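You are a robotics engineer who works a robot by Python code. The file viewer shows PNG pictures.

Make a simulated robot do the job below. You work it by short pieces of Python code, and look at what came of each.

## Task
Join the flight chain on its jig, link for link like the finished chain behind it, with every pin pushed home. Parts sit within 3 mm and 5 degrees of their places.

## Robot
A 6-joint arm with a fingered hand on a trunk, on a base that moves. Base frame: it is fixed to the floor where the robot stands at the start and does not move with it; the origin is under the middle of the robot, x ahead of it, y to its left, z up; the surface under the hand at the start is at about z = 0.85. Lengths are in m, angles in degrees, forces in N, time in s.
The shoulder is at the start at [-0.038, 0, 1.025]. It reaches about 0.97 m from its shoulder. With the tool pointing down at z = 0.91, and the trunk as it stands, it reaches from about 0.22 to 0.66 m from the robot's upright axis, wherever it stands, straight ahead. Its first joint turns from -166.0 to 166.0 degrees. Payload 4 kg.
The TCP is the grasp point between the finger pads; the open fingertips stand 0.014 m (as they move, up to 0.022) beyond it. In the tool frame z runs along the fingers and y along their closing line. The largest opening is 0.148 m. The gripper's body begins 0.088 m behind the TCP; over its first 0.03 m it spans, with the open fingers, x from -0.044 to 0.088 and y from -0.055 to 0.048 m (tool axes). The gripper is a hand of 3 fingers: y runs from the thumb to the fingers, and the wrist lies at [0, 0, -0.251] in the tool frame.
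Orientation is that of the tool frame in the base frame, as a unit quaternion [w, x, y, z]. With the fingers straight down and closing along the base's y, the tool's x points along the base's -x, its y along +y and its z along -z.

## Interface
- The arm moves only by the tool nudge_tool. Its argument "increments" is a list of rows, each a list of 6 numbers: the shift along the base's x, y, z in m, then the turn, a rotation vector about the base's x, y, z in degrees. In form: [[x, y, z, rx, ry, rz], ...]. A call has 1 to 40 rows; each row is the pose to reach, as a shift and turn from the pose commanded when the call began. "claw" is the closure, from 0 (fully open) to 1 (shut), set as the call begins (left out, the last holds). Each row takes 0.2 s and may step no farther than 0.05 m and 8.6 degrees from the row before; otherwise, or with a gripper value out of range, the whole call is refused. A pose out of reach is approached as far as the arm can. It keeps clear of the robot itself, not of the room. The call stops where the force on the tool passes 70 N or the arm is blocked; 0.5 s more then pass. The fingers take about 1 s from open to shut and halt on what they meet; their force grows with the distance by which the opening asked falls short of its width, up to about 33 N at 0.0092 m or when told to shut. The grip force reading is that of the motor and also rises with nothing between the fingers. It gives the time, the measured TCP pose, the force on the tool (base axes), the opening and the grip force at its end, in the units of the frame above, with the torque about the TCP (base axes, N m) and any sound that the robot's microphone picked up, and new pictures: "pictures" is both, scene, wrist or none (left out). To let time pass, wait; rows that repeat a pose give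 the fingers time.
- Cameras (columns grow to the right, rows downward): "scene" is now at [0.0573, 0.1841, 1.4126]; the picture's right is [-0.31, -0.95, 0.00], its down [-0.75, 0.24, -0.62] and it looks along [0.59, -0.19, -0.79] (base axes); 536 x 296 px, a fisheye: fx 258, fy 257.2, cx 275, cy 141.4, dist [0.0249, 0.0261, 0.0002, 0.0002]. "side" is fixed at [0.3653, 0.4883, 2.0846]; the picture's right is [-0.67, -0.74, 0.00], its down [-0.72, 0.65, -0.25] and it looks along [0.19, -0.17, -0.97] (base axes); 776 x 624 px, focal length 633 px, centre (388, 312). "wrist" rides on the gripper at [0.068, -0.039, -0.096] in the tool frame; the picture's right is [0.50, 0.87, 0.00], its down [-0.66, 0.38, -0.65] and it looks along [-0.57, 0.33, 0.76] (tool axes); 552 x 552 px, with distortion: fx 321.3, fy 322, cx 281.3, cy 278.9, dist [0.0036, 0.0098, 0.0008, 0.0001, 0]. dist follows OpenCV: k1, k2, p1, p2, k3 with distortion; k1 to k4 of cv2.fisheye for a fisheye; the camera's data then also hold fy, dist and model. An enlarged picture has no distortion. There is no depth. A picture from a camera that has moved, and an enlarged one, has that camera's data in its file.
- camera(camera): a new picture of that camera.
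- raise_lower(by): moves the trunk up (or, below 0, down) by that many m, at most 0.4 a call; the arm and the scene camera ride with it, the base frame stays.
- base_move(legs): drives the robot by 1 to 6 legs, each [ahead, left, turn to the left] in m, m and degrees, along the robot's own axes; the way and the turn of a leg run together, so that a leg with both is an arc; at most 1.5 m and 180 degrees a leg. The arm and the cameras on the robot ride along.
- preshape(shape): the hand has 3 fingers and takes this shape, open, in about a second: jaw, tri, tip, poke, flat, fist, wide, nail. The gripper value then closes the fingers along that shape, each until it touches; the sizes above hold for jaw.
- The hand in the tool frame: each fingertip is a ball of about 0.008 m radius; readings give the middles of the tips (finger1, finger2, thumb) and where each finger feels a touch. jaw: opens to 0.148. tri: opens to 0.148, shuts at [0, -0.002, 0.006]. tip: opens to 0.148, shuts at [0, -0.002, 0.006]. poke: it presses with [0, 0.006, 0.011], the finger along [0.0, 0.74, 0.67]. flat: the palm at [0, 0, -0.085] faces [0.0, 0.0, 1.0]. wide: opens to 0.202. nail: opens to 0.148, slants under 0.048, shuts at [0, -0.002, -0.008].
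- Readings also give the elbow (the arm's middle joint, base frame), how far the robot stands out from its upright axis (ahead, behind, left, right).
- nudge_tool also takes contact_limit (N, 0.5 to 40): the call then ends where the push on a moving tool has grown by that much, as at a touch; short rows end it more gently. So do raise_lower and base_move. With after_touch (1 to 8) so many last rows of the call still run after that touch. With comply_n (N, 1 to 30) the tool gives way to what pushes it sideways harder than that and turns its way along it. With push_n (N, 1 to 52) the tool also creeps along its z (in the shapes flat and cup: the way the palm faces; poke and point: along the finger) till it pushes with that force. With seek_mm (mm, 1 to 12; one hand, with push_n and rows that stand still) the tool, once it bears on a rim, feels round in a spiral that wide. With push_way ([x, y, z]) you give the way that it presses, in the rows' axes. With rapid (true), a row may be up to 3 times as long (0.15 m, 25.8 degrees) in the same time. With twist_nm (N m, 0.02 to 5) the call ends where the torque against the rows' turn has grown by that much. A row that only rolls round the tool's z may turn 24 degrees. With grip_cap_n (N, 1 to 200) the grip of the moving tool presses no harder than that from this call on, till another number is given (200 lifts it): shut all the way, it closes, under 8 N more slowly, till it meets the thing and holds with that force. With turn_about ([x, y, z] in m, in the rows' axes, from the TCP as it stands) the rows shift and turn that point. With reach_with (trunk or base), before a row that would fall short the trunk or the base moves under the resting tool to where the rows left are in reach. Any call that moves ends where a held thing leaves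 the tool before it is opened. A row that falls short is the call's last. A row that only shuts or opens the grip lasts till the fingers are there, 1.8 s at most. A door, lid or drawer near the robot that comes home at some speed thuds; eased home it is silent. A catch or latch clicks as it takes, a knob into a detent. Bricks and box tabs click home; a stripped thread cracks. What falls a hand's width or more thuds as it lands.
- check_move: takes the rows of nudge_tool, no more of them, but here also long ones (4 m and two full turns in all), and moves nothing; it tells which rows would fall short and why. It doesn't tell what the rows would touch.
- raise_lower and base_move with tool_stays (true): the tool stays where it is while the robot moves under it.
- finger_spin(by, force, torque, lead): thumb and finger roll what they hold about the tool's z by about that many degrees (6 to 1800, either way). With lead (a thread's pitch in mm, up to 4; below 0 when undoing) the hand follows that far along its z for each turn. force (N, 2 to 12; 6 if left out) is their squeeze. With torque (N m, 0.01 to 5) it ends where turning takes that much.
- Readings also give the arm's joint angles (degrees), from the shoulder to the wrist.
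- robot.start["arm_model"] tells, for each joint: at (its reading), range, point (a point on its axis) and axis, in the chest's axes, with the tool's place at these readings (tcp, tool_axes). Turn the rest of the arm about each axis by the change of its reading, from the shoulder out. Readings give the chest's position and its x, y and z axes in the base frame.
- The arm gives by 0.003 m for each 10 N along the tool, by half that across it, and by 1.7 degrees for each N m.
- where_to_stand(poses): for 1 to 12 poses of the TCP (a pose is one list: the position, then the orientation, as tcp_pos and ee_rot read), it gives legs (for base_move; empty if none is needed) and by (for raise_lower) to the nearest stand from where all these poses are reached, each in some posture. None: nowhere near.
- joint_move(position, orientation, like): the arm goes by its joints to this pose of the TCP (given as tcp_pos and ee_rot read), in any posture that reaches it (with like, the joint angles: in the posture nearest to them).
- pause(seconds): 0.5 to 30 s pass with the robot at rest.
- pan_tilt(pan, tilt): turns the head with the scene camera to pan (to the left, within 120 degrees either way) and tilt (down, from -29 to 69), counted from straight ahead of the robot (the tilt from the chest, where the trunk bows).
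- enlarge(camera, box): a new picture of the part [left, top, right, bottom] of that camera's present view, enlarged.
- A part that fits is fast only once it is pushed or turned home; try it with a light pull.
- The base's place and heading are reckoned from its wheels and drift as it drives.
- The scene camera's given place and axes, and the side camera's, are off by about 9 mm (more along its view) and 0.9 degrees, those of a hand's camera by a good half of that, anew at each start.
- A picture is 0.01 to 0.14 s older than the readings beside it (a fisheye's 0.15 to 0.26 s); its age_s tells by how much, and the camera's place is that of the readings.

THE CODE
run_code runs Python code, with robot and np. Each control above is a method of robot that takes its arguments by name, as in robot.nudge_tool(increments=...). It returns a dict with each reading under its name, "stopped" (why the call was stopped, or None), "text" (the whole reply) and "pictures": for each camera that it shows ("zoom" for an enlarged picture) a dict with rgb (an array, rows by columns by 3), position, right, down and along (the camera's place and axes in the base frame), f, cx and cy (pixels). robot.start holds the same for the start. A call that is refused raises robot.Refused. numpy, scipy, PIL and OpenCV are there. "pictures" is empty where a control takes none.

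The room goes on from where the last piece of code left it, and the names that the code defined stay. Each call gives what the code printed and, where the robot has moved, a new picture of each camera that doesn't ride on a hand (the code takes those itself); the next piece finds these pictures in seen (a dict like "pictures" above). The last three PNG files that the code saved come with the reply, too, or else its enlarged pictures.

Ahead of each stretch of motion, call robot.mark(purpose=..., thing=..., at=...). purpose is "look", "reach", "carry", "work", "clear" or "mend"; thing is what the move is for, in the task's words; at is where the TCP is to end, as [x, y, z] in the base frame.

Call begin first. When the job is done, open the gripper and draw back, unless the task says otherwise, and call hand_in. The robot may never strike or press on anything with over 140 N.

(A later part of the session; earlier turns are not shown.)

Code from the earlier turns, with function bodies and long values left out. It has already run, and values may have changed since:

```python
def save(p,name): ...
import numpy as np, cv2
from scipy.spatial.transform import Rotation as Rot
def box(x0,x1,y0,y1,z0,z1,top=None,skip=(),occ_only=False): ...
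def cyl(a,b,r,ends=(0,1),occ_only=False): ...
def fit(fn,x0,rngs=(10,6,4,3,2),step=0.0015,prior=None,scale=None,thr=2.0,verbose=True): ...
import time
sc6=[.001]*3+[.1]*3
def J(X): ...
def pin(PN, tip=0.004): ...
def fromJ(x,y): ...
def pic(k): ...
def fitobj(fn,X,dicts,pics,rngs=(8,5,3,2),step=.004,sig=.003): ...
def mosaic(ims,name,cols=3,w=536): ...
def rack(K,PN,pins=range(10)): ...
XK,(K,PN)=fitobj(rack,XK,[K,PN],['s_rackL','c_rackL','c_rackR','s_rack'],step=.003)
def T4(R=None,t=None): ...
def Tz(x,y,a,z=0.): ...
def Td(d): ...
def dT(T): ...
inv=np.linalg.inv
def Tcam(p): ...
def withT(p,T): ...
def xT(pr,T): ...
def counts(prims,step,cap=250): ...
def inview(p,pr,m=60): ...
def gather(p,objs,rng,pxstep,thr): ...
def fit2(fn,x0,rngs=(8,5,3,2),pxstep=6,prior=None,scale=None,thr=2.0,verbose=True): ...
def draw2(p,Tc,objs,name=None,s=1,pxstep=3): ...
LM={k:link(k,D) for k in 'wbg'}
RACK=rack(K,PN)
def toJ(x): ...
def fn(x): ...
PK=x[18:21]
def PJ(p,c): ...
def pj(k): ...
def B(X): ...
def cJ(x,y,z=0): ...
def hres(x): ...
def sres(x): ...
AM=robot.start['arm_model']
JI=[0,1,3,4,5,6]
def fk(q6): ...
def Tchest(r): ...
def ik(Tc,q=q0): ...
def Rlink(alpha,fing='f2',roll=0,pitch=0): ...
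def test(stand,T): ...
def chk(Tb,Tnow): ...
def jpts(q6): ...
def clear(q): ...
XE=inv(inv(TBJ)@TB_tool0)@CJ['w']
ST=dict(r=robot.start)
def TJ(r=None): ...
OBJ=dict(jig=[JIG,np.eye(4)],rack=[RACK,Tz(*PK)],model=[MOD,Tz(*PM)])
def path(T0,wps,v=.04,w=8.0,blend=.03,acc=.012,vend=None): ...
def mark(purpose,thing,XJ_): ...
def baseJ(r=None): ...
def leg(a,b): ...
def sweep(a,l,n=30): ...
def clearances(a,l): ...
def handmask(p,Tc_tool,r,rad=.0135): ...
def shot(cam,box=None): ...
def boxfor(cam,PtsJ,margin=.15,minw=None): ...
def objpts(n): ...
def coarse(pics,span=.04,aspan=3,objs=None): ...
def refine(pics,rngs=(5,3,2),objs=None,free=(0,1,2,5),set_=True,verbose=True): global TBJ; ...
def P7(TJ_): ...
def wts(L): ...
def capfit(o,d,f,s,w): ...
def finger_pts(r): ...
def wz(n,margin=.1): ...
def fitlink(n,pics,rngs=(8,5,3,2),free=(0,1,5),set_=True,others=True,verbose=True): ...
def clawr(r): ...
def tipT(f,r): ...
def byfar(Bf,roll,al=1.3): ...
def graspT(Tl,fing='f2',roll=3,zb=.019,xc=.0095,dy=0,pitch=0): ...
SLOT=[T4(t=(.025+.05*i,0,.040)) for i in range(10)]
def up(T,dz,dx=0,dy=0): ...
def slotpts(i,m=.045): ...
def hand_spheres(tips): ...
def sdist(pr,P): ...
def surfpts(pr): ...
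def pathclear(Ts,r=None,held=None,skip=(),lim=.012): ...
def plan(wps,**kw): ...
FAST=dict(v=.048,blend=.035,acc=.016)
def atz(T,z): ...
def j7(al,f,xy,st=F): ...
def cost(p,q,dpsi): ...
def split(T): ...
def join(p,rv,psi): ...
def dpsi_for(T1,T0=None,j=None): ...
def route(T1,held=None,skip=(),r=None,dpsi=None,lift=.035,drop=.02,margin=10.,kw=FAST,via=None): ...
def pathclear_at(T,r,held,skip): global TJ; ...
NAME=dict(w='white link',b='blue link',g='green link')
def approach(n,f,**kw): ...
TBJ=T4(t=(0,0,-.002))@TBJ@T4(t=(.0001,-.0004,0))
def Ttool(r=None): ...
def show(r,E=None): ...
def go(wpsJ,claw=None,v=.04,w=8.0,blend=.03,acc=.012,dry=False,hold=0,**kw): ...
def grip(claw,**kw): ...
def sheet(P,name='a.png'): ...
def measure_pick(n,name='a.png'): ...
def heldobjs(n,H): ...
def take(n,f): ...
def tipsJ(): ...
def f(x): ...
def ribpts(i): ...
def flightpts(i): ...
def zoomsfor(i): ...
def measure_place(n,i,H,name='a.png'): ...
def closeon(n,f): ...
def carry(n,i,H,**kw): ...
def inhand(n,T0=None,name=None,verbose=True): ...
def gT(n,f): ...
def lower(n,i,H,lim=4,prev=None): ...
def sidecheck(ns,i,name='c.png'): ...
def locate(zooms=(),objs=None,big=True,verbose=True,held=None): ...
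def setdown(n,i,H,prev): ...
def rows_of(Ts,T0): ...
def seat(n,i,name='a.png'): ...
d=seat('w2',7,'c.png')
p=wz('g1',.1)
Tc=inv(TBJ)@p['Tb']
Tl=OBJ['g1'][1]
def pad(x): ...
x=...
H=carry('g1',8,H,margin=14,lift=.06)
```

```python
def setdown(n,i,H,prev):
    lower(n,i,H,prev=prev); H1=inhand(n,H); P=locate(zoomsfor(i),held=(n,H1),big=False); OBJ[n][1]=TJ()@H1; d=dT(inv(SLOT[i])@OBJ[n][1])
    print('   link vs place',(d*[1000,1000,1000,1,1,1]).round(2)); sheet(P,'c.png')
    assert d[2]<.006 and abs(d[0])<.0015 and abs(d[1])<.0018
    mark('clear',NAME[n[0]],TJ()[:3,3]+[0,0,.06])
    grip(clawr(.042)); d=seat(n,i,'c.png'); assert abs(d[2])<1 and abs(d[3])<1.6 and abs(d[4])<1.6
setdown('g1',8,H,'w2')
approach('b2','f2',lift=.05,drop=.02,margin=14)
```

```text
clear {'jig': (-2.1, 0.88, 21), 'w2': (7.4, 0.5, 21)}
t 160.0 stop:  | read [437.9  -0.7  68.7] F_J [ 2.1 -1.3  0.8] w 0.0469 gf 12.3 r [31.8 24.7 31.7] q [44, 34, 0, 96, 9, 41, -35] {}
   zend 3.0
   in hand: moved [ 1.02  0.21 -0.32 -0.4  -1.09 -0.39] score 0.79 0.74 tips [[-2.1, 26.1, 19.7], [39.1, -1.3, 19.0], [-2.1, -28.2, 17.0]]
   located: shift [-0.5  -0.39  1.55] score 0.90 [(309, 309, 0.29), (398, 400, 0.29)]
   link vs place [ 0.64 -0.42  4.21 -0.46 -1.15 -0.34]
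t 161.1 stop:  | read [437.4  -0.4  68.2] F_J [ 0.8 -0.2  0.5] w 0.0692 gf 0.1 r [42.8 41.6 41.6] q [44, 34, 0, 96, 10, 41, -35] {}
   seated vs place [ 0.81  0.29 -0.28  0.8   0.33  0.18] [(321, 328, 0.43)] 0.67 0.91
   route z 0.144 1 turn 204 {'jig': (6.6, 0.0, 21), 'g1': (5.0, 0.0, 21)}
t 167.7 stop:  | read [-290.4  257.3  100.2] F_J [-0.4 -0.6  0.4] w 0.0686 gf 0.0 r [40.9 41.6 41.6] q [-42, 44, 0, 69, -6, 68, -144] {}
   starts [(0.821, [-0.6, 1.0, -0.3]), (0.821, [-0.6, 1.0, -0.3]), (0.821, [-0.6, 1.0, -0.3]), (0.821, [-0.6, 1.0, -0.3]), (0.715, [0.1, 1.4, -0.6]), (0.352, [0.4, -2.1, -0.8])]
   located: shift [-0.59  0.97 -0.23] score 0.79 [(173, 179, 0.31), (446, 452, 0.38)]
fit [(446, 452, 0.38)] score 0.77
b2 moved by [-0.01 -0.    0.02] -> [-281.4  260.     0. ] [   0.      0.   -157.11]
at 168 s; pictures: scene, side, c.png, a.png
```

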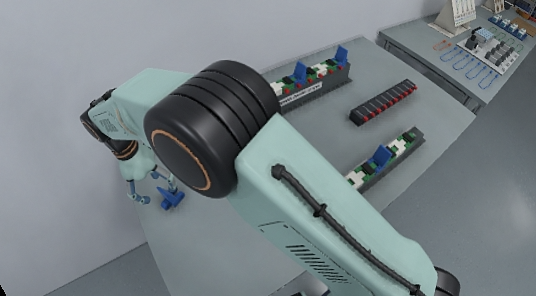

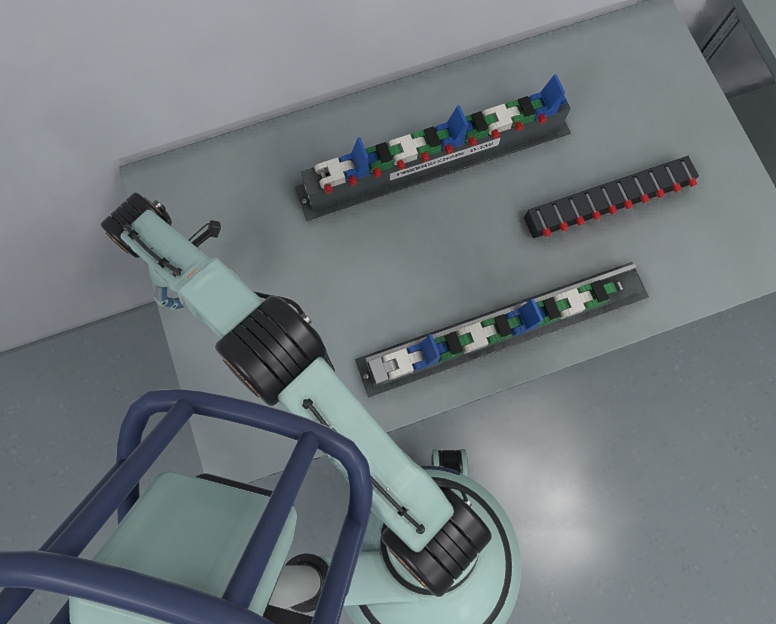

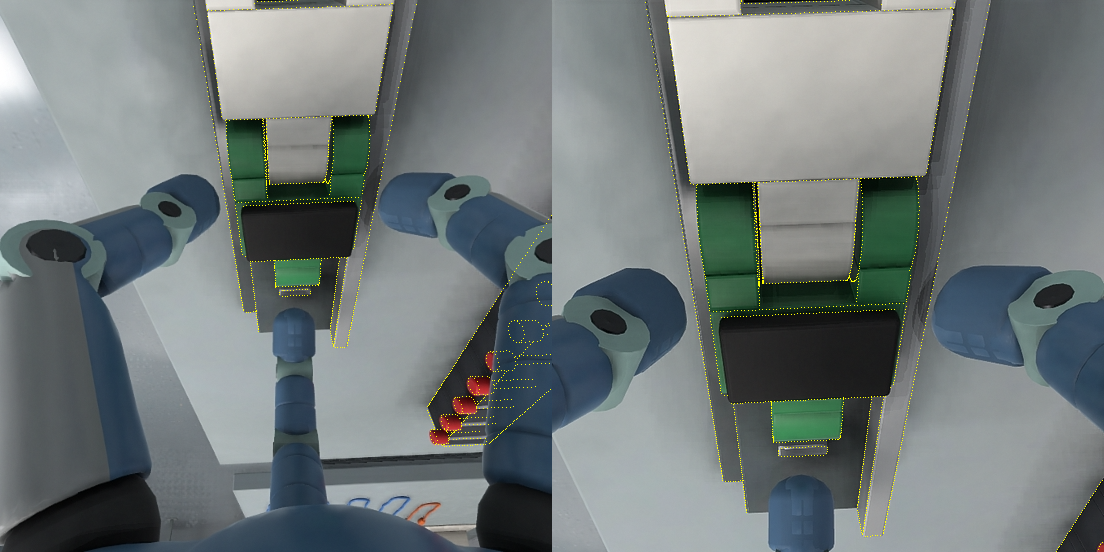

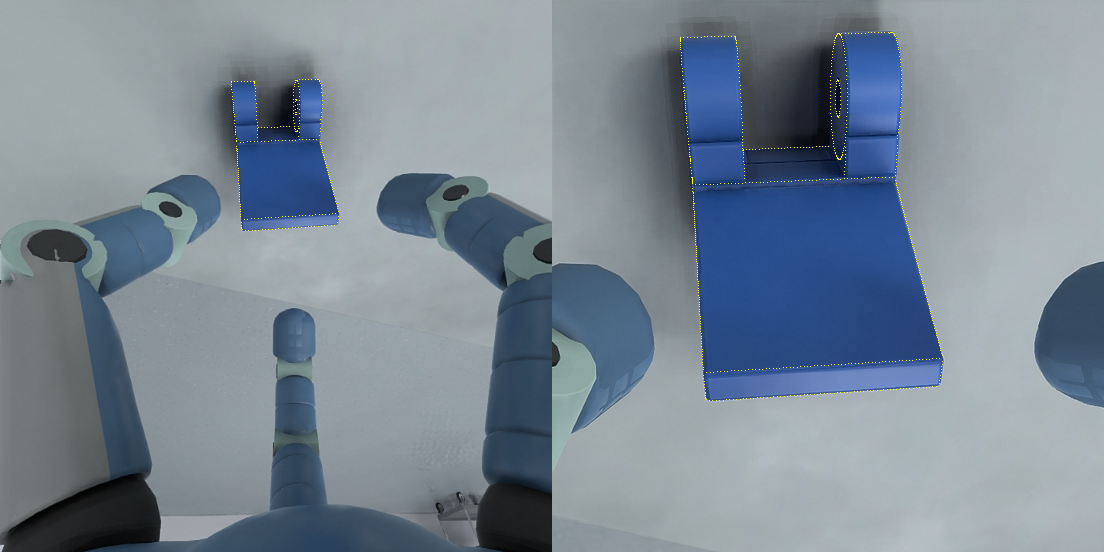

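```python
sidecheck(['w2','g1'],8,'c.png')
H=take('b2','f2')
H=carry('b2',9,H,margin=14,lift=.05)
```

```text
w2 [375.3  -0.3  40. ] -0.29 [(229, 245, 0.31)]
   g1 [425.5  -0.1  40. ] 0.2 [(279, 286, 0.34)]
   clear {'b2': (3.7, 0.67, 21), 'table': (3.3, 0.92, 65)}
t 169.2 stop:  | read [-288.1  255.2   26.1] F_J [-0.8  0.3  0.2] w 0.0686 gf 0.0 r [40.9 41.6 41.6] q [-41, 50, 0, 71, -6, 60, -144] {}
   rest [-0.4  0.6  0.2]
t 170.5 stop:  | read [-287.7  257.    24.7] F_J [0.1 0.1 0.4] w 0.0515 gf 8.9 r [35.3 31.4 34.9] q [-41, 50, 0, 71, -6, 60, -144] {}
Traceback (most recent call last):
  File "code81", line 3, in <module>
    H=take('b2','f2')
  File "code54", line 14, in take
    go([Tg],v=.022,acc=.008); return closeon(n,f)
                                     ~~~~~~~^^^^^
  File "code61", line 7, in closeon
    r=grip(1.0,grip_cap_n=12); assert all(t is not None for t in r['touch'])
                                      ~~~^^^^^^^^^^^^^^^^^^^^^^^^^^^^^^^^^^^
AssertionError
at 171 s; pictures: scene, side, c.png
```

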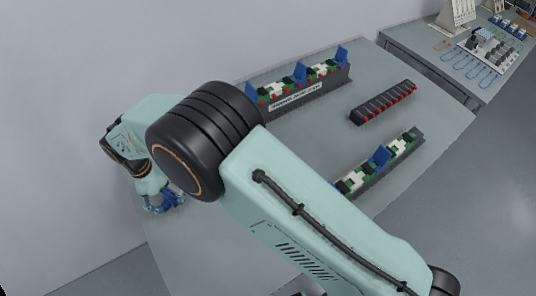

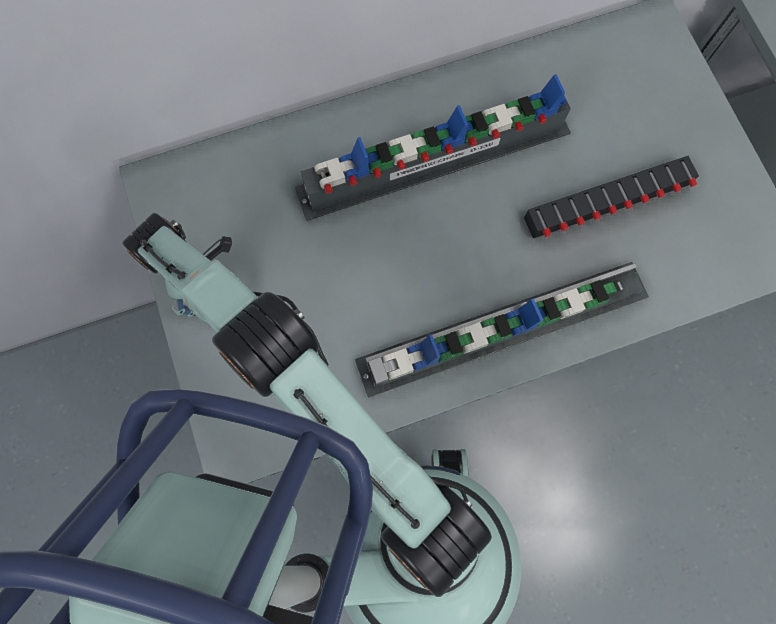

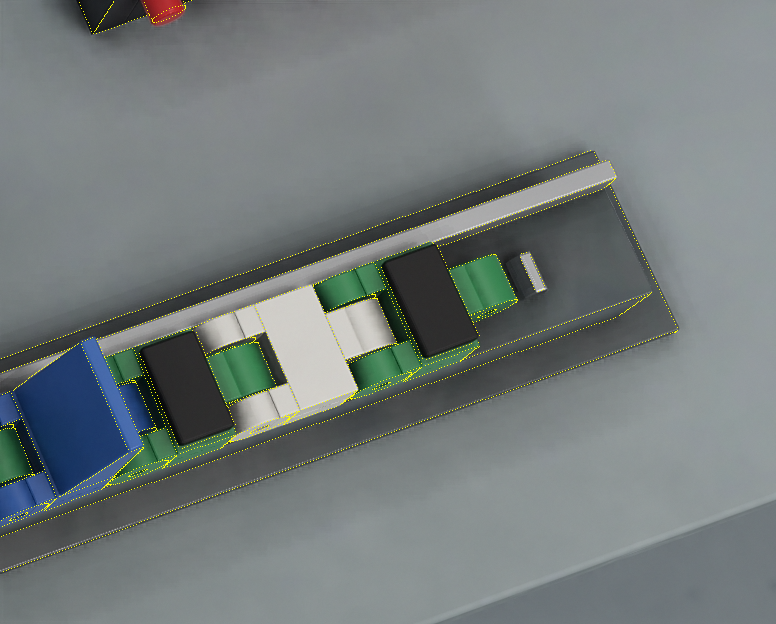

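```python
print(ST['r']['touch'],ST['r']['fingertips'])
H=inhand('b2',name='b.png')
```

```text
[None, [-0.0207, 0.0112, 0.0085], None] [[0.0312, 0.0166, 0.0069], [-0.0268, 0.0163, 0.0055], [-0.0004, -0.0349, 0.0069]]
   in hand: moved [-1.01  1.92 -0.74 -0.07  0.58  0.1 ] score 0.83 0.78 tips [[-8.5, 28.7, 21.8], [41.5, -0.7, 20.1], [-7.0, -31.3, 14.3]]
at 171 s; pictures: b.png
```

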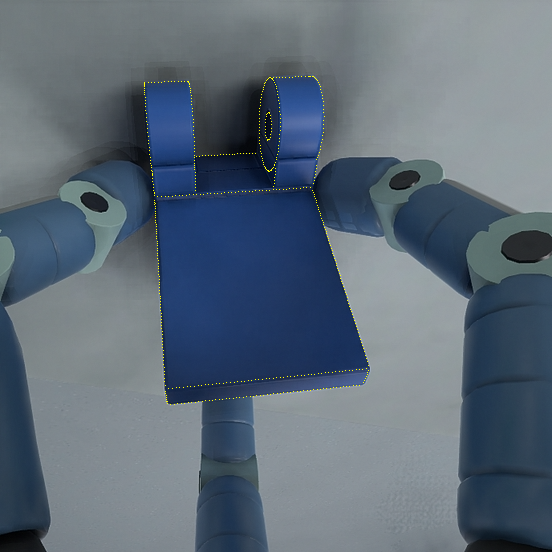

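```python
r=show(robot.pause(seconds=0.6),Ttool()); print(r.get('touch'))
H=inhand('b2',name='b.png')
```

```text
t 171.1 stop:  | read [-287.7  257.2   24.5] F_J [-0.1  0.1 -0.2] w 0.0479 gf 12.5 r [31.6 28.5 30.7] q [-41, 50, 0, 71, -6, 60, -144] {}
[[0.0256, 0.0123, 0.0052], [-0.0208, 0.012, 0.0066], [0.0023, -0.027, 0.0057]]
   in hand: moved [-0.26  0.06  0.46  0.32  0.28 -0.65] score 0.82 0.81 tips [[-5.5, 25.9, 23.0], [38.8, -1.4, 20.0], [-4.8, -27.6, 15.4]]
at 171 s; pictures: scene, side, b.png
```

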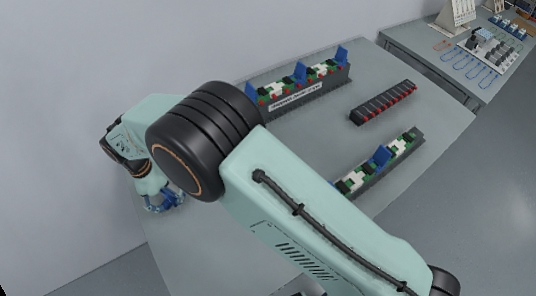

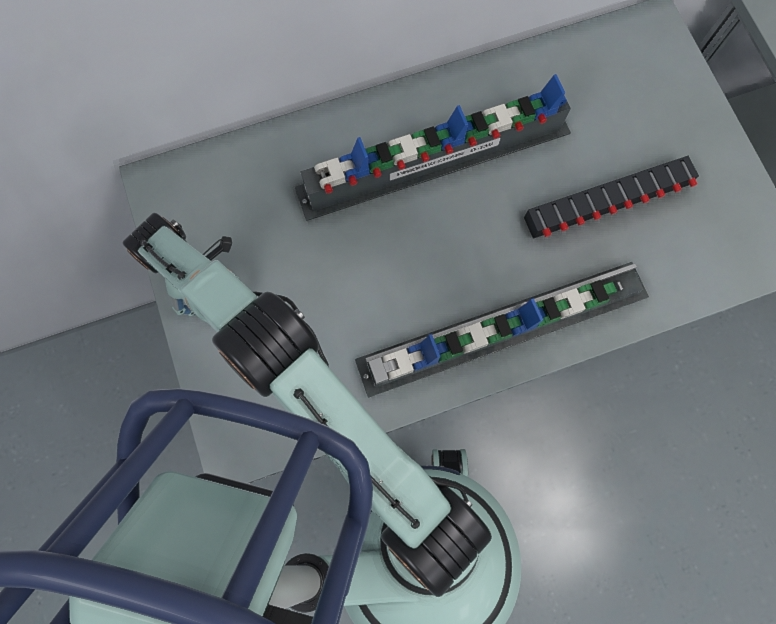

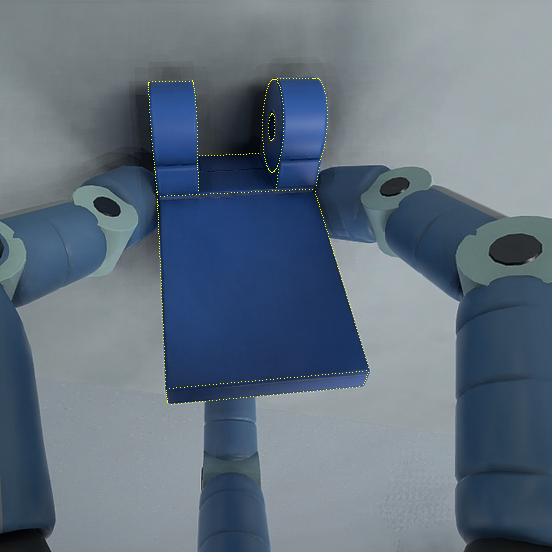

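```python
H=carry('b2',9,H,margin=14,lift=.05)
```

```text
route z 0.152 1 turn -202 {'g1': (7.1, 0.99, 150), 'table': (7.3, 0.0, 194)}
t 178.0 stop:  | read [486.7  -0.2  95.5] F_J [ 0.  -0.6 -0.6] w 0.048 gf 12.5 r [31.9 26.4 31.9] q [49, 38, 0, 84, 15, 50, -44] {}
   in hand: moved [-1.63 -0.32 -0.12  1.25  1.23  0.79] score 0.79 0.79 tips [[-4.8, 26.7, 22.1], [37.9, -1.8, 21.2], [-4.0, -28.2, 15.8]]
   starts [(0.741, [0.7, -0.2, -0.8]), (0.732, [0.7, -0.2, -0.9]), (0.631, [-1.9, -0.5, -0.5]), (0.621, [2.1, -0.2, -1.3]), (0.563, [0.6, -1.8, -0.2]), (0.507, [0.6, 1.1, -2.5])]
   located: shift [ 0.74 -0.15  0.  ] score 0.79 [(294, 300, 0.4), (360, 368, 0.36)]
   link vs place [ 0.02 -0.63 30.92  0.95  1.43  0.92]
at 178 s; pictures: scene, side, a.png
```

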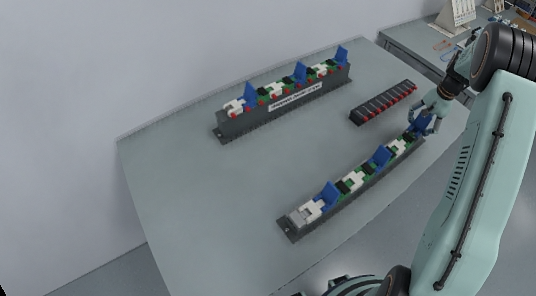

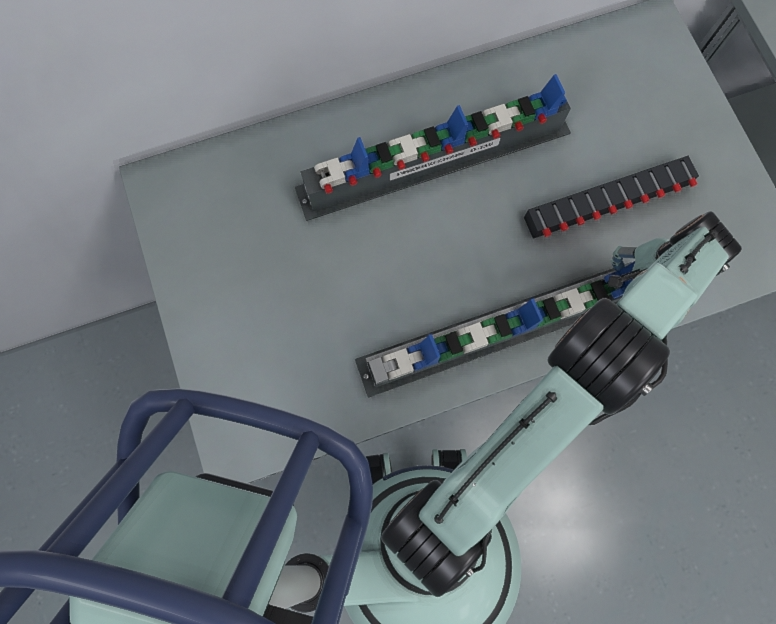

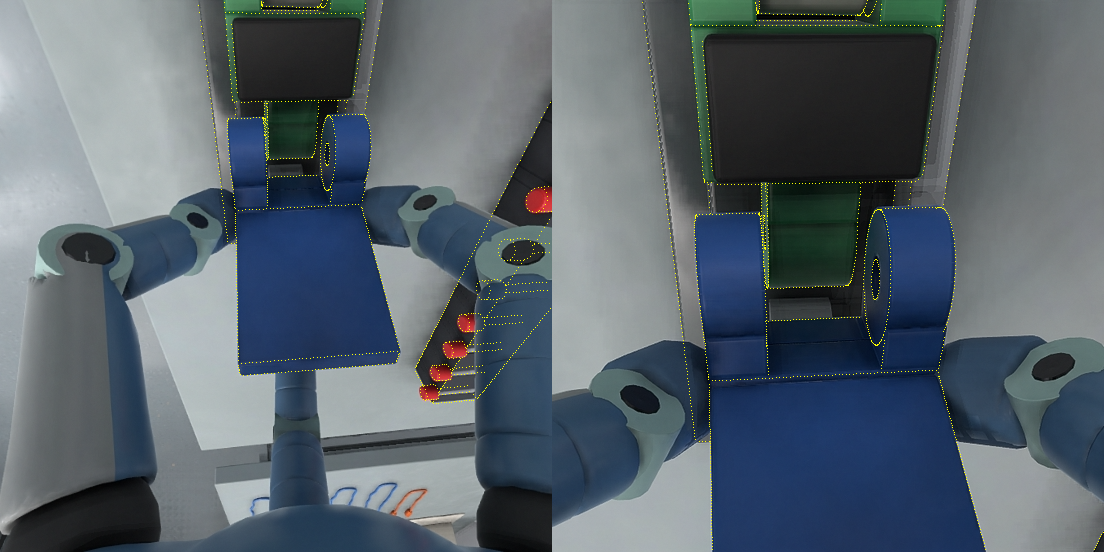

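```python
setdown('b2',9,H,'g1')
```

```text
clear {'jig': (-1.1, 0.88, 21), 'g1': (8.0, 0.5, 21)}
t 180.0 stop:  | read [486.7   0.2  66.1] F_J [ 3.  -0.8  0.6] w 0.0484 gf 12.0 r [31.1 26.4 32. ] q [48, 40, 0, 86, 14, 46, -42] {}
   zend 0.4
   in hand: moved [ 0.6   0.04  0.12  0.    0.01 -0.22] score 0.79 0.79 tips [[-5.5, 25.7, 22.8], [37.3, -1.7, 21.1], [-4.8, -28.3, 16.9]]
   located: shift [ 0.28 -0.23  0.2 ] score 0.75 [(263, 268, 0.35), (390, 395, 0.4)]
   link vs place [ 0.92 -0.33  0.79  0.15  0.16 -0.21]
t 181.0 stop:  | read [485.5  -0.5  66.3] F_J [ 1.1 -0.4  0.6] w 0.0689 gf 0.0 r [42.5 41.9 42.5] q [48, 40, 0, 86, 14, 46, -42] {}
   seated vs place [ 0.4  -0.38 -0.78 -0.42  0.82 -0.58] [(221, 225, 0.35)] 0.83 0.78
at 181 s; pictures: scene, side, c.png
```

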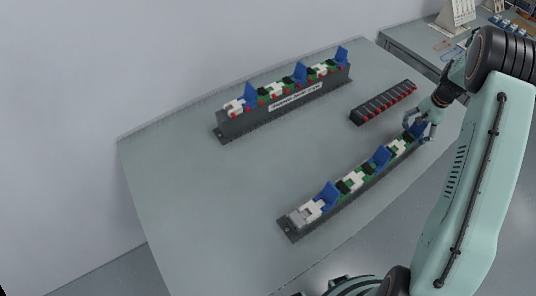

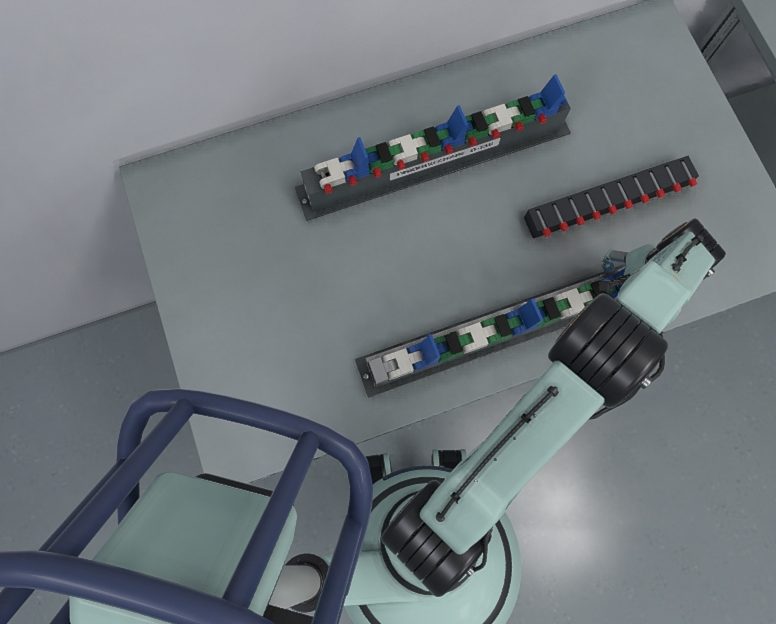

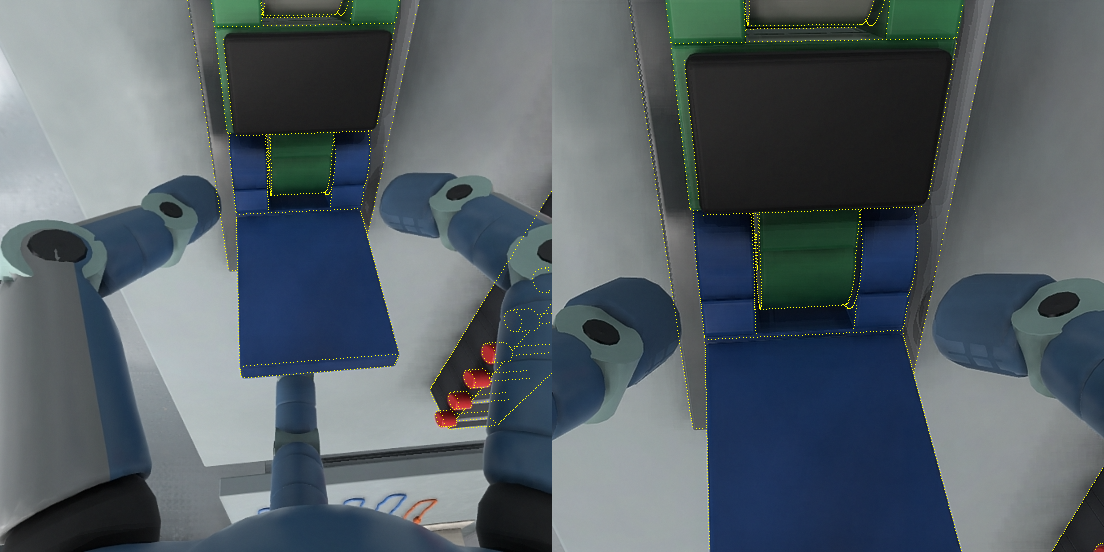

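```python
def Rpin(th=28,rho=0):
    # finger2 behind the head; tool leans back by th, and to the left by rho about the pin's axis (+y)
    return Rot.from_euler('y',-rho,degrees=True).as_matrix()@Rot.from_euler('x',th,degrees=True).as_matrix()@Rlink(-90,'f2')
print(Rpin(28,18)[:,2], Rpin(28,0)@XE[:3,3])
def chest(h): return T4(Rot.from_euler('y',10.8-32*h,degrees=True).as_matrix(),(-.0668+.09*h,0,1.0304+.974*h))
AX=[np.array(AM['axis'][i])/np.linalg.norm(AM['axis'][i]) for i in JI]; PT=[np.array(AM['point'][i]) for i in JI]; Q0=np.array(AM['at'])[JI]
TT0=T4(Rot.from_matrix(np.array(AM['tool_axes']).T).as_matrix(),AM['tcp'])
def rod(ax,a):
    K=np.array([[0,-ax[2],ax[1]],[ax[2],0,-ax[0]],[-ax[1],ax[0],0]]); return np.eye(3)+np.sin(a)*K+(1-np.cos(a))*K@K
def ikf(Tc,q,n=25):
    q=np.array(q,float)
    for it in range(n):
        R=np.eye(3);t=np.zeros(3);A=[];P=[]
        for k in range(6):
            A.append(R@AX[k]);P.append(R@PT[k]+t); Rk=rod(AX[k],np.radians(q[k]-Q0[k])); t=R@(PT[k]-Rk@PT[k])+t; R=R@Rk
        p=R@TT0[:3,3]+t; Rt=R@TT0[:3,:3]; E=Tc[:3,:3]@Rt.T
        e=np.r_[Tc[:3,3]-p,.15*np.array([E[2,1]-E[1,2],E[0,2]-E[2,0],E[1,0]-E[0,1]])]
        if np.abs(e).max()<2e-4: return q,True
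        Jm=np.array([np.r_[np.cross(a,p-c),.3*a] for a,c in zip(A,P)]).T
        dq=Jm.T@np.linalg.solve(Jm@Jm.T+1e-5*np.eye(6),e); q+=np.degrees(dq)*min(1,.4/np.abs(dq).max())
    return q,False
def evalstand(st,h,rj,th=28,rr=18,pairs=((0,9),(4,5),(9,0))):
    Ti=inv(Tz(*st,-.85)@chest(h)); out=[]
    for k,i in pairs:
        A=np.array([.389+.036*k,.145,.043]); B_=np.array([.05*i,-.092,.056]); q=np.array([0,30,90,10,40,100.]); Q=[]
        for p,ro in [(A,rr),(A+[0,0,.11],rr),((A+B_)/2+[0,0,.1],(rr+rj)/2),(B_+[0,0,.09],rj),(B_,rj),(B_+[0,.055,0],rj)]:
            q,ok=ikf(Ti@T4(Rpin(th,ro),p),q)
            if not ok: return None
            Q.append(q.copy())
        out+=Q
    return np.array(out)
res=[];t=time.time()
for h in(.1,0,-.08):
  for x in np.arange(.2,.62,.08):
    for y in(-.44,-.48,-.52,-.56,-.60):
      for rj in(0,18):
        Q=evalstand((x,y,90),h,rj)
        if Q is None: continue
        if Q[:,2].max()>140 or Q[:,2].min()<28: continue
        res.append((np.abs(Q[:,4]).min().round(1),h,round(x,2),y,rj,Q.min(0).round(0),Q.max(0).round(0)))
res.sort(key=lambda a:-a[0]); print(time.time()-t)
for h in(.1,0,-.08):
    for a in [a for a in res if a[1]==h][:6]: print(a)
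```

```text
[ 0.2728  0.4695 -0.8397] [-0.0043  0.021   0.124 ]
5.462875843048096
(np.float64(20.4), 0.1, np.float64(0.44), -0.56, 18, array([ -54.,   11.,   58., -105.,   20.,  103.]), array([ 19.,  58., 128.,  -8.,  66., 225.]))
(np.float64(20.4), 0.1, np.float64(0.44), -0.6, 18, array([-52.,  15.,  45., -95.,  20., 103.]), array([ 18.,  64., 121.,  -7.,  67., 214.]))
(np.float64(15.9), 0.1, np.float64(0.44), -0.52, 18, array([ -57.,    6.,   67., -114.,   16.,  102.]), array([ 20.,  54., 136.,  -7.,  65., 236.]))
(np.float64(15.4), 0.1, np.float64(0.52), -0.52, 18, array([-61.,   9.,  36., -96.,  15., 118.]), array([ 13.,  69., 132., -19.,  76., 228.]))
(np.float64(14.5), 0.1, np.float64(0.36), -0.56, 18, array([ -50.,   10.,   50., -124.,   14.,   91.]), array([ 25.,  59., 129.,   0.,  57., 234.]))
(np.float64(13.8), 0.1, np.float64(0.6), -0.48, 0, array([ -65.,    5.,   44., -118.,   14.,  139.]), array([  5.,  65., 137., -34.,  62., 262.]))
(np.float64(23.8), 0, np.float64(0.44), -0.56, 18, array([-56.,  -2.,  50., -66.,  24.,  99.]), array([ 19.,  50., 125.,  -4.,  77., 193.]))
(np.float64(23.5), 0, np.float64(0.44), -0.52, 18, array([-59.,  -7.,  63., -71.,  24.,  98.]), array([ 21.,  45., 132.,  -3.,  76., 199.]))
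(np.float64(21.5), 0, np.float64(0.44), -0.48, 18, array([-62., -13.,  71., -76.,  22.,  96.]), array([ 22.,  42., 139.,  -2.,  75., 204.]))
(np.float64(20.7), 0, np.float64(0.52), -0.48, 18, array([-66.,  -8.,  43., -70.,  21., 110.]), array([ 14.,  56., 135., -12.,  86., 204.]))
(np.float64(19.4), 0, np.float64(0.6), -0.44, 0, array([-69., -13.,  48., -66.,  19., 127.]), array([  6.,  53., 139., -23.,  73., 217.]))
(np.float64(19.3), 0, np.float64(0.6), -0.48, 0, array([-66.,  -8.,  36., -60.,  19., 125.]), array([  5.,  59., 133., -22.,  75., 210.]))
(np.float64(32.1), -0.08, np.float64(0.44), -0.56, 18, array([-57.,  -8.,  29., -50.,  32.,  97.]), array([ 20.,  47., 118.,  -2.,  88., 182.]))
(np.float64(31.8), -0.08, np.float64(0.44), -0.48, 18, array([-64., -20.,  64., -53.,  32.,  94.]), array([ 23.,  37., 132.,   1.,  86., 193.]))
(np.float64(31.7), -0.08, np.float64(0.44), -0.52, 18, array([-61., -14.,  52., -52.,  32.,  96.]), array([ 22.,  41., 125.,  -1.,  86., 188.]))
(np.float64(30.9), -0.08, np.float64(0.52), -0.48, 18, array([-67., -15.,  29., -54.,  31., 106.]), array([ 15.,  55., 128.,  -8.,  99., 195.]))
(np.float64(28.8), -0.08, np.float64(0.6), -0.44, 0, array([-71., -20.,  31., -48.,  29., 120.]), array([  6.,  52., 132., -17.,  86., 206.]))
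(np.float64(27.8), -0.08, np.float64(0.44), -0.44, 18, array([-68., -26.,  70., -54.,  28.,  91.]), array([ 25.,  33., 138.,   2.,  86., 198.]))
at 181 s; pictures: none, as the robot has not moved
```

```python
def search(pairs,xs,hs=(.1,0,-.08),top=4):
    res=[]
    for h in hs:
      for x in xs:
        for y in(-.42,-.46,-.50,-.54,-.58):
          for rj in(-15,0):
            Q=evalstand((x,y,80),h,rj,pairs=pairs)
            if Q is None or Q[:,2].max()>140 or Q[:,2].min()<28 or Q[:,5].max()>163 or Q[:,5].min()<-163: continue
            res.append((float(np.abs(Q[:,4]).min().round(1)),h,round(float(x),2),y,rj,Q.min(0).round(0).tolist(),Q.max(0).round(0).tolist()))
    res.sort(key=lambda a:-a[0])
    for h in hs:
        for a in [a for a in res if a[1]==h][:top]: print(a)
print('all'); search(((0,0),(4,4),(7,7),(9,9)),np.arange(.05,.4,.04))
print('left'); search(((0,0),(2,2),(4,4)),np.arange(-.1,.3,.04),top=2)
print('right'); search(((5,5),(7,7),(9,9)),np.arange(.05,.45,.04),top=2)
```

```text
all
left
(9.1, 0.1, 0.1, -0.54, -15, [-17.0, 8.0, 38.0, -12.0, 9.0, -11.0], [22.0, 65.0, 133.0, 142.0, 45.0, 105.0])
(7.7, 0.1, 0.1, -0.5, -15, [-18.0, 3.0, 56.0, -13.0, 8.0, -21.0], [24.0, 57.0, 140.0, 152.0, 36.0, 106.0])
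(10.1, 0, 0.22, -0.58, -15, [-34.0, 0.0, 29.0, -20.0, 10.0, 69.0], [12.0, 52.0, 121.0, 54.0, 58.0, 161.0])
(7.8, 0, 0.1, -0.5, -15, [-19.0, -10.0, 41.0, -6.0, 8.0, 43.0], [25.0, 48.0, 136.0, 68.0, 52.0, 117.0])
(18.7, -0.08, 0.1, -0.46, -15, [-22.0, -23.0, 40.0, -1.0, 19.0, 56.0], [28.0, 37.0, 136.0, 50.0, 59.0, 130.0])
(18.5, -0.08, 0.18, -0.5, -15, [-36.0, -18.0, 44.0, -14.0, 19.0, 75.0], [19.0, 35.0, 129.0, 43.0, 57.0, 156.0])
right
(18.0, 0.1, 0.21, -0.5, -15, [5.0, 5.0, 32.0, 2.0, 18.0, 0.0], [35.0, 68.0, 137.0, 109.0, 48.0, 86.0])
(15.2, 0.1, 0.25, -0.5, -15, [-1.0, 4.0, 48.0, -5.0, 15.0, -5.0], [31.0, 61.0, 139.0, 120.0, 40.0, 96.0])
(23.9, 0, 0.21, -0.46, -15, [7.0, -14.0, 34.0, 6.0, 24.0, 33.0], [40.0, 51.0, 140.0, 70.0, 56.0, 82.0])
(15.1, 0, 0.29, -0.5, -15, [-7.0, -11.0, 44.0, -7.0, 15.0, 40.0], [27.0, 47.0, 136.0, 68.0, 50.0, 100.0])
(30.4, -0.08, 0.21, -0.42, -15, [10.0, -27.0, 32.0, 9.0, 30.0, 39.0], [48.0, 42.0, 139.0, 52.0, 69.0, 79.0])
(24.5, -0.08, 0.29, -0.46, -15, [-7.0, -24.0, 44.0, -2.0, 25.0, 49.0], [33.0, 35.0, 136.0, 51.0, 60.0, 106.0])
at 181 s; pictures: none, as the robot has not moved
```

```python
PINM=pin(PN)
OBJ['rack'][0]=RACK[:2]
for k in range(10): OBJ['p%d'%k]=[PINM,Tz(*PK)@T4(t=(K['x1']+k*K['dx'],K['yp'],K['zp']))]
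TH=28; RR=18; RJ_=-15
def pinT(Tp,rho,e=.0090,r=.0173,th=TH,dz=0):
    """tool pose for a pinch e behind the head's inner face; Tp: pin frame"""
    R=Rpin(th,rho); mid=(tipT('f1',r)+tipT('th',r))/2
    return Tp@T4(R,np.array([0,-e,dz])-R@mid)
Tg=pinT(OBJ['p0'][1],RR); Thi=up(Tg,.13,-.01,-.02)
W=route(Thi,r=.042,lift=.075,drop=0,margin=14)
mark('reach','first pin',Tg[:3,3])
go(W,**FAST)
pw=shot('wrist'); sheet([pw],'b.png')
P1=(.10,-.475,80); l=leg(baseJ(),P1); print(l)
r=show(robot.base_move(legs=[l],tool_stays=True)); print(baseJ())
r=show(robot.raise_lower(by=-.18,tool_stays=True)); print(r['chest position'],r['stands out'])
pw=shot('wrist'); pc=shot('scene')
TBJ=coarse([pw,pc],span=.024); refine([pw,pc],rngs=(3,2,1.5)); print(baseJ(),TBJ[2,3],TJ()[:3,3])
draw2(pw,inv(TBJ)@pw['Tb'],list(OBJ.values()),'a.png',s=2);
```

```text
route z 0.17 0 turn -85 {'jig': (6.6, 0.0, 21), 'b2': (4.9, 0.0, 21)}
t 184.4 stop:  | read [378.9 119.9 169.7] F_J [-0.3  0.3  0.9] w 0.0681 gf 0.1 r [42.5 41.9 41. ] q [35, 17, 0, 112, 50, 19, 22] {}
[-0.17620653053248495, -0.17751752262743178, 5.735481760199832]
t 190.0 stop:  | read [380.9 119.3 169.9] F_J [ 0.2  0.4 -0.8] w 0.0681 gf 0.1 r [42.5 41.9 41. ] q [13, 28, 0, 92, -8, 21, 100] {}
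[ 0.1065 -0.4756 79.6645]
t 193.2 stop:  | read [380.8 118.3 170.6] F_J [-0.4 -0.6  1.1] w 0.0681 gf 0.0 r [42.5 41.9 41. ] q [14, 15, 0, 73, -1, 47, 93] {}
[-0.0111, 0.4614, 0.9499] [0.675, 0.317, 0.352, 0.26]
coarse [-0.004  0.004  0.   ] 2486.0 1794.0
fit [(644, 756, 0.56), (1167, 1314, 0.4)] score 0.63
refine [ 0.0011 -0.0011  0.0003  0.1156] sd [0.0001 0.0001 0.0001 0.0245]
[ 0.1049 -0.4734 79.7801] 0.8497518059578457 [0.3779 0.1212 0.1709]
at 193 s; pictures: scene, side, b.png, a.png
```

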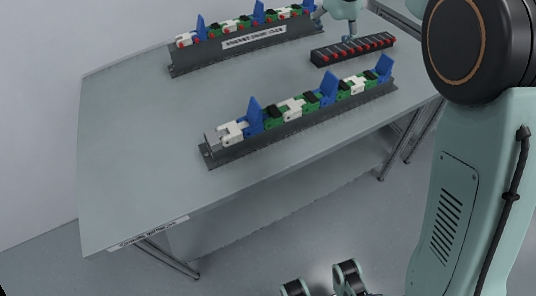

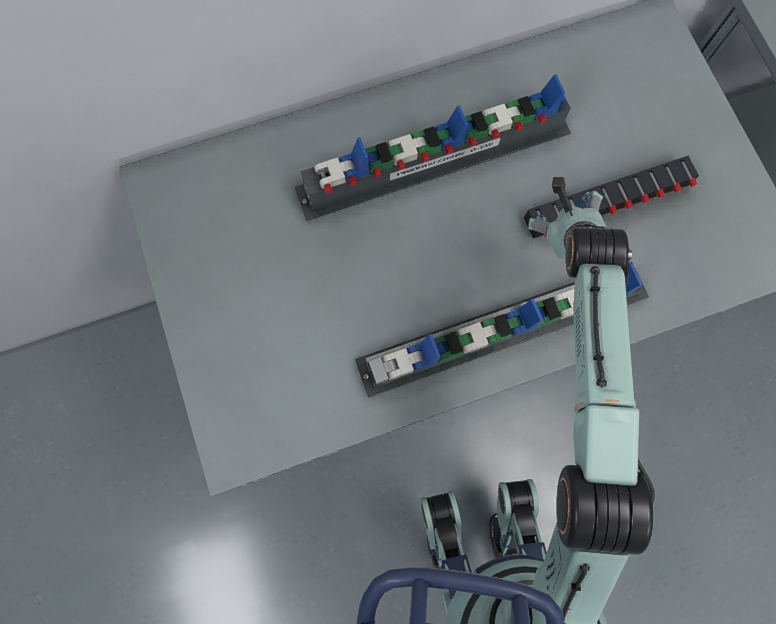

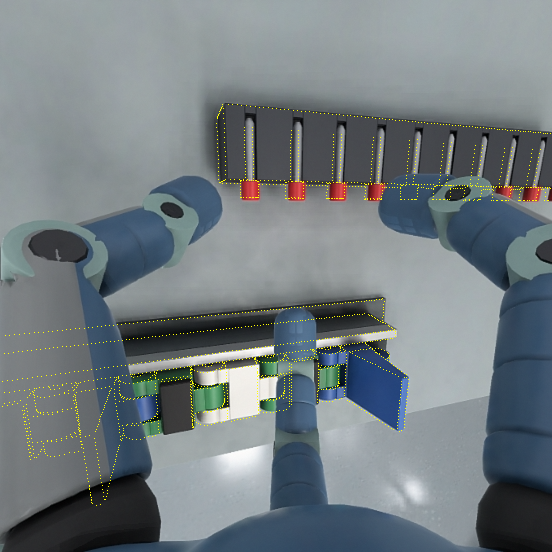

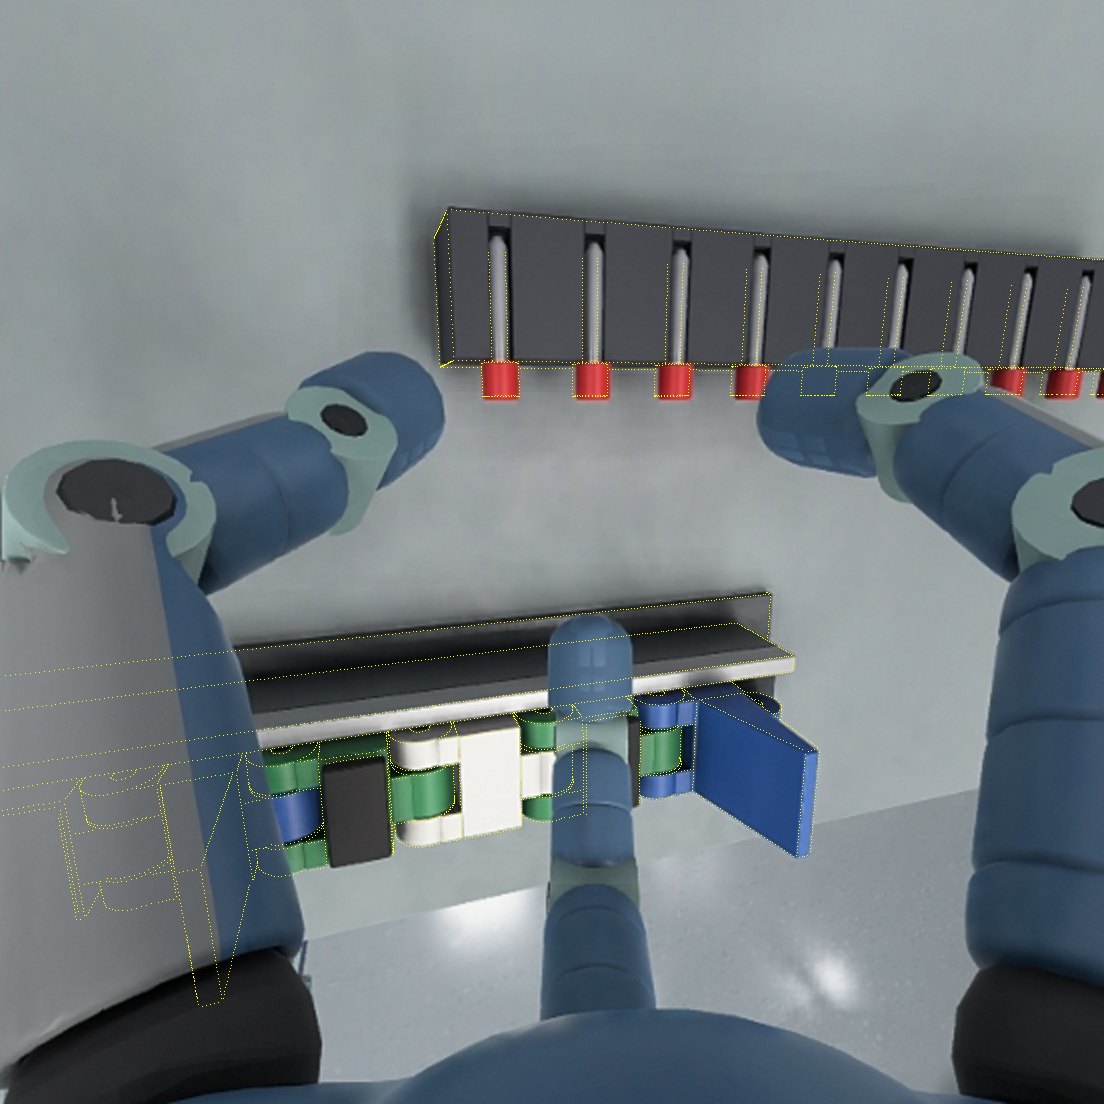

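```python
def locate6(rngs=(9,6,3,2),objs=None):
    objs=objs or list(OBJ.values()); pw=shot('wrist'); T0=TJ(); c=T4(t=T0[:3,3]); A=lambda d:c@Td(d)@inv(c)@T0
    d=fit2(lambda d:[(pw,A(d)@XE,objs)],np.zeros(6),rngs=rngs,pxstep=4,scale=sc6,prior=lambda d:np.r_[d[:3]/.003,d[3:]/.5]); ST['E']=TBJ@A(d); print(d*[1000,1000,1000,1,1,1]); pw['Tb']=ST['E']@XE; return pw
pw=locate6()
def pinpts(k,T=None):
    T=OBJ['p%d'%k][1] if T is None else T; return np.array([[x,y,0] for x in(-.012,.012) for y in(-.016,.052)])@T[:3,:3].T+T[:3,3]
p=shot('wrist',boxfor('wrist',pinpts(0),.05)); draw2(p,inv(TBJ)@p['Tb'],list(OBJ.values()),'a.png',s=2)
pc=shot('scene',boxfor('scene',slotpts(0,.06))); save(pc,'b.png')
sheet([pw],'c.png')
```

```text
fit [(906, 945, 0.46)] score 0.67
[-0.1054  1.6446 -1.4412 -0.829   0.0737  0.0983]
at 193 s; pictures: a.png, b.png, c.png
```

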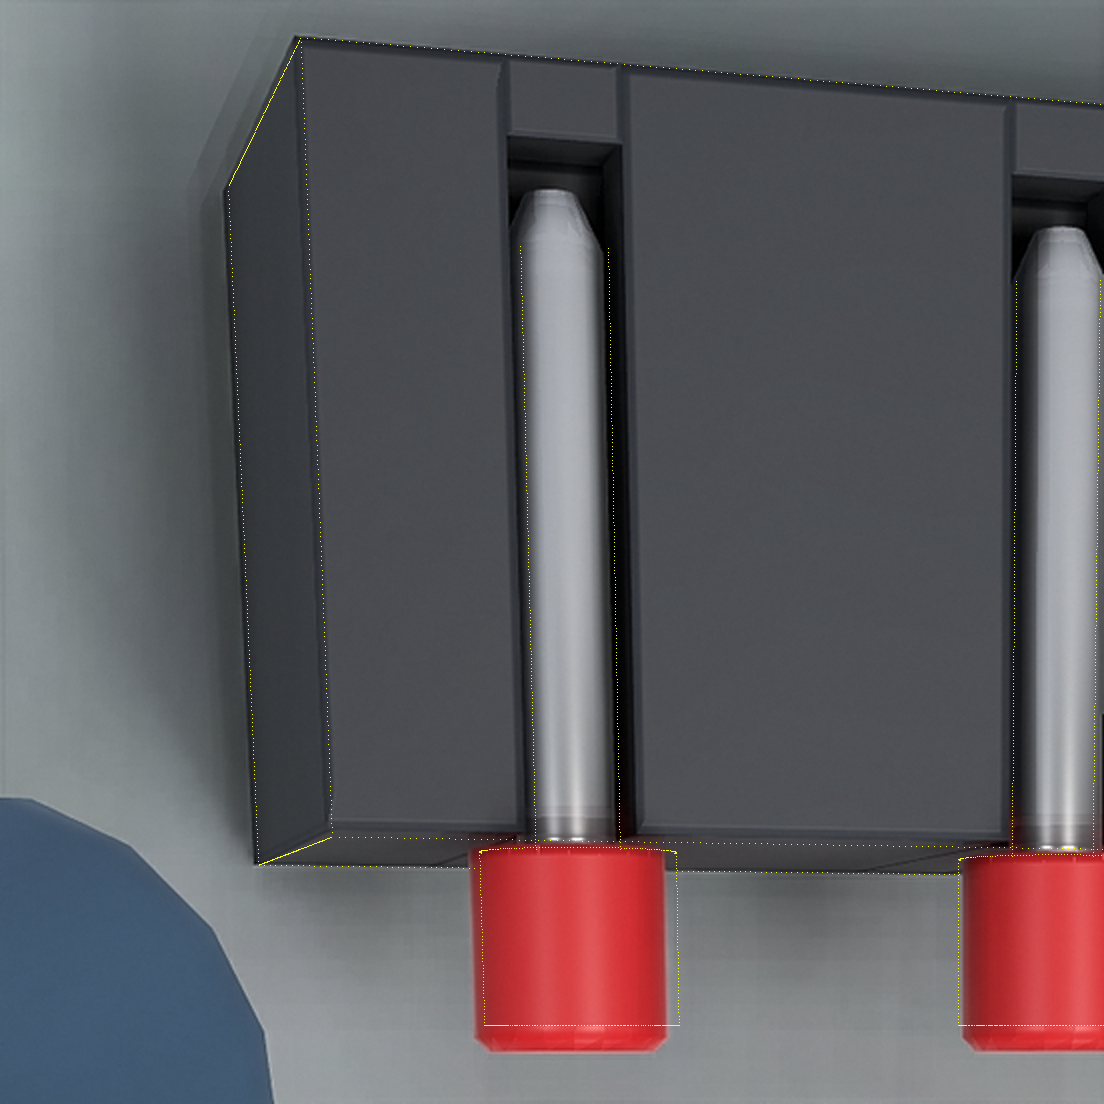

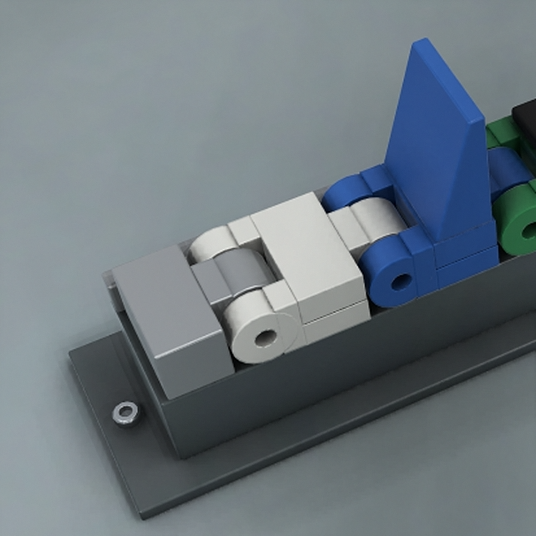

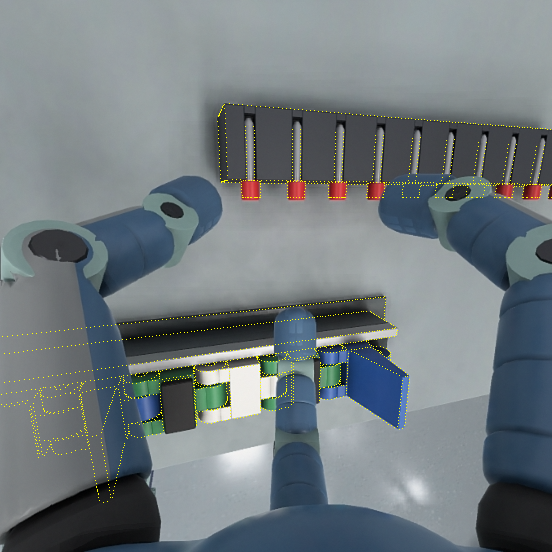

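```python
def cone(y0,y1,r0,r1): 
    return [cyl([0,y1-1e-4,0],[0,y1,0],r1,ends=(1,))]
def pinmodel(LH=.014,LS=.044,rS=.003,rH=.007,rT=.0016):
    return [cyl([0,-LH+.001,0],[0,-.0006,0],rH,ends=()),cyl([0,-LH,0],[0,-LH+.0005,0],rH-.001,ends=(0,)),cyl([0,-.0006,0],[0,0,0],rH-.0005,ends=(1,)),cyl([0,0,0],[0,LS-.004,0],rS,ends=()),cyl([0,LS-.0003,0],[0,LS,0],rT,ends=(1,))]
PINM=pinmodel()
for k in range(10): OBJ['p%d'%k][0]=PINM
objs=list(OBJ.values()); pw=shot('wrist'); T0=TJ(); c=T4(t=(T0@XE)[:3,3]); A=lambda d:c@Td(d)@inv(c)@T0; res=[]
for ry in(-1.5,-.75,0,.75,1.5):
    st=np.array([np.radians(ry)*.25,0,0,0,ry,0])
    d=fit2(lambda d:[(pw,A(d)@XE,objs)],st,rngs=(6,4,3,2),pxstep=4,scale=sc6,prior=lambda d:np.r_[d[:3]/.01,d[3:]/2],verbose=False); res.append((fit2.score,d)); print(round(fit2.score,3),d*[1000,1000,1000,1,1,1])
d=max(res,key=lambda a:a[0])[1]; ST['E']=TBJ@A(d); pw['Tb']=ST['E']@XE
print(dT(inv(TJ(ST['r']))@TJ())*[1000,1000,1000,1,1,1],TJ()[:3,2],TJ(ST['r'])[:3,2])
draw2(pw,TJ()@XE,objs,'a.png',s=2);
```

```text
0.707 [-0.1218 -0.4549 -0.0759  0.0545 -0.0319  0.047 ]
0.704 [-0.1198 -0.4669 -0.0784  0.0567 -0.0303  0.0496]
0.705 [-0.0446 -0.5921 -0.0478  0.0831 -0.0157  0.0557]
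0.704 [-0.0361 -0.6117 -0.0376  0.0875 -0.0135  0.0561]
0.644 [ 1.3159 -0.5221  0.3943  0.0749  0.3321  0.0735]
[ 0.1565 -0.7986  1.8546 -0.1704 -0.7023 -0.3172] [ 0.2743  0.4496 -0.8501] [ 0.276   0.4604 -0.8437]
at 193 s; pictures: a.png
```

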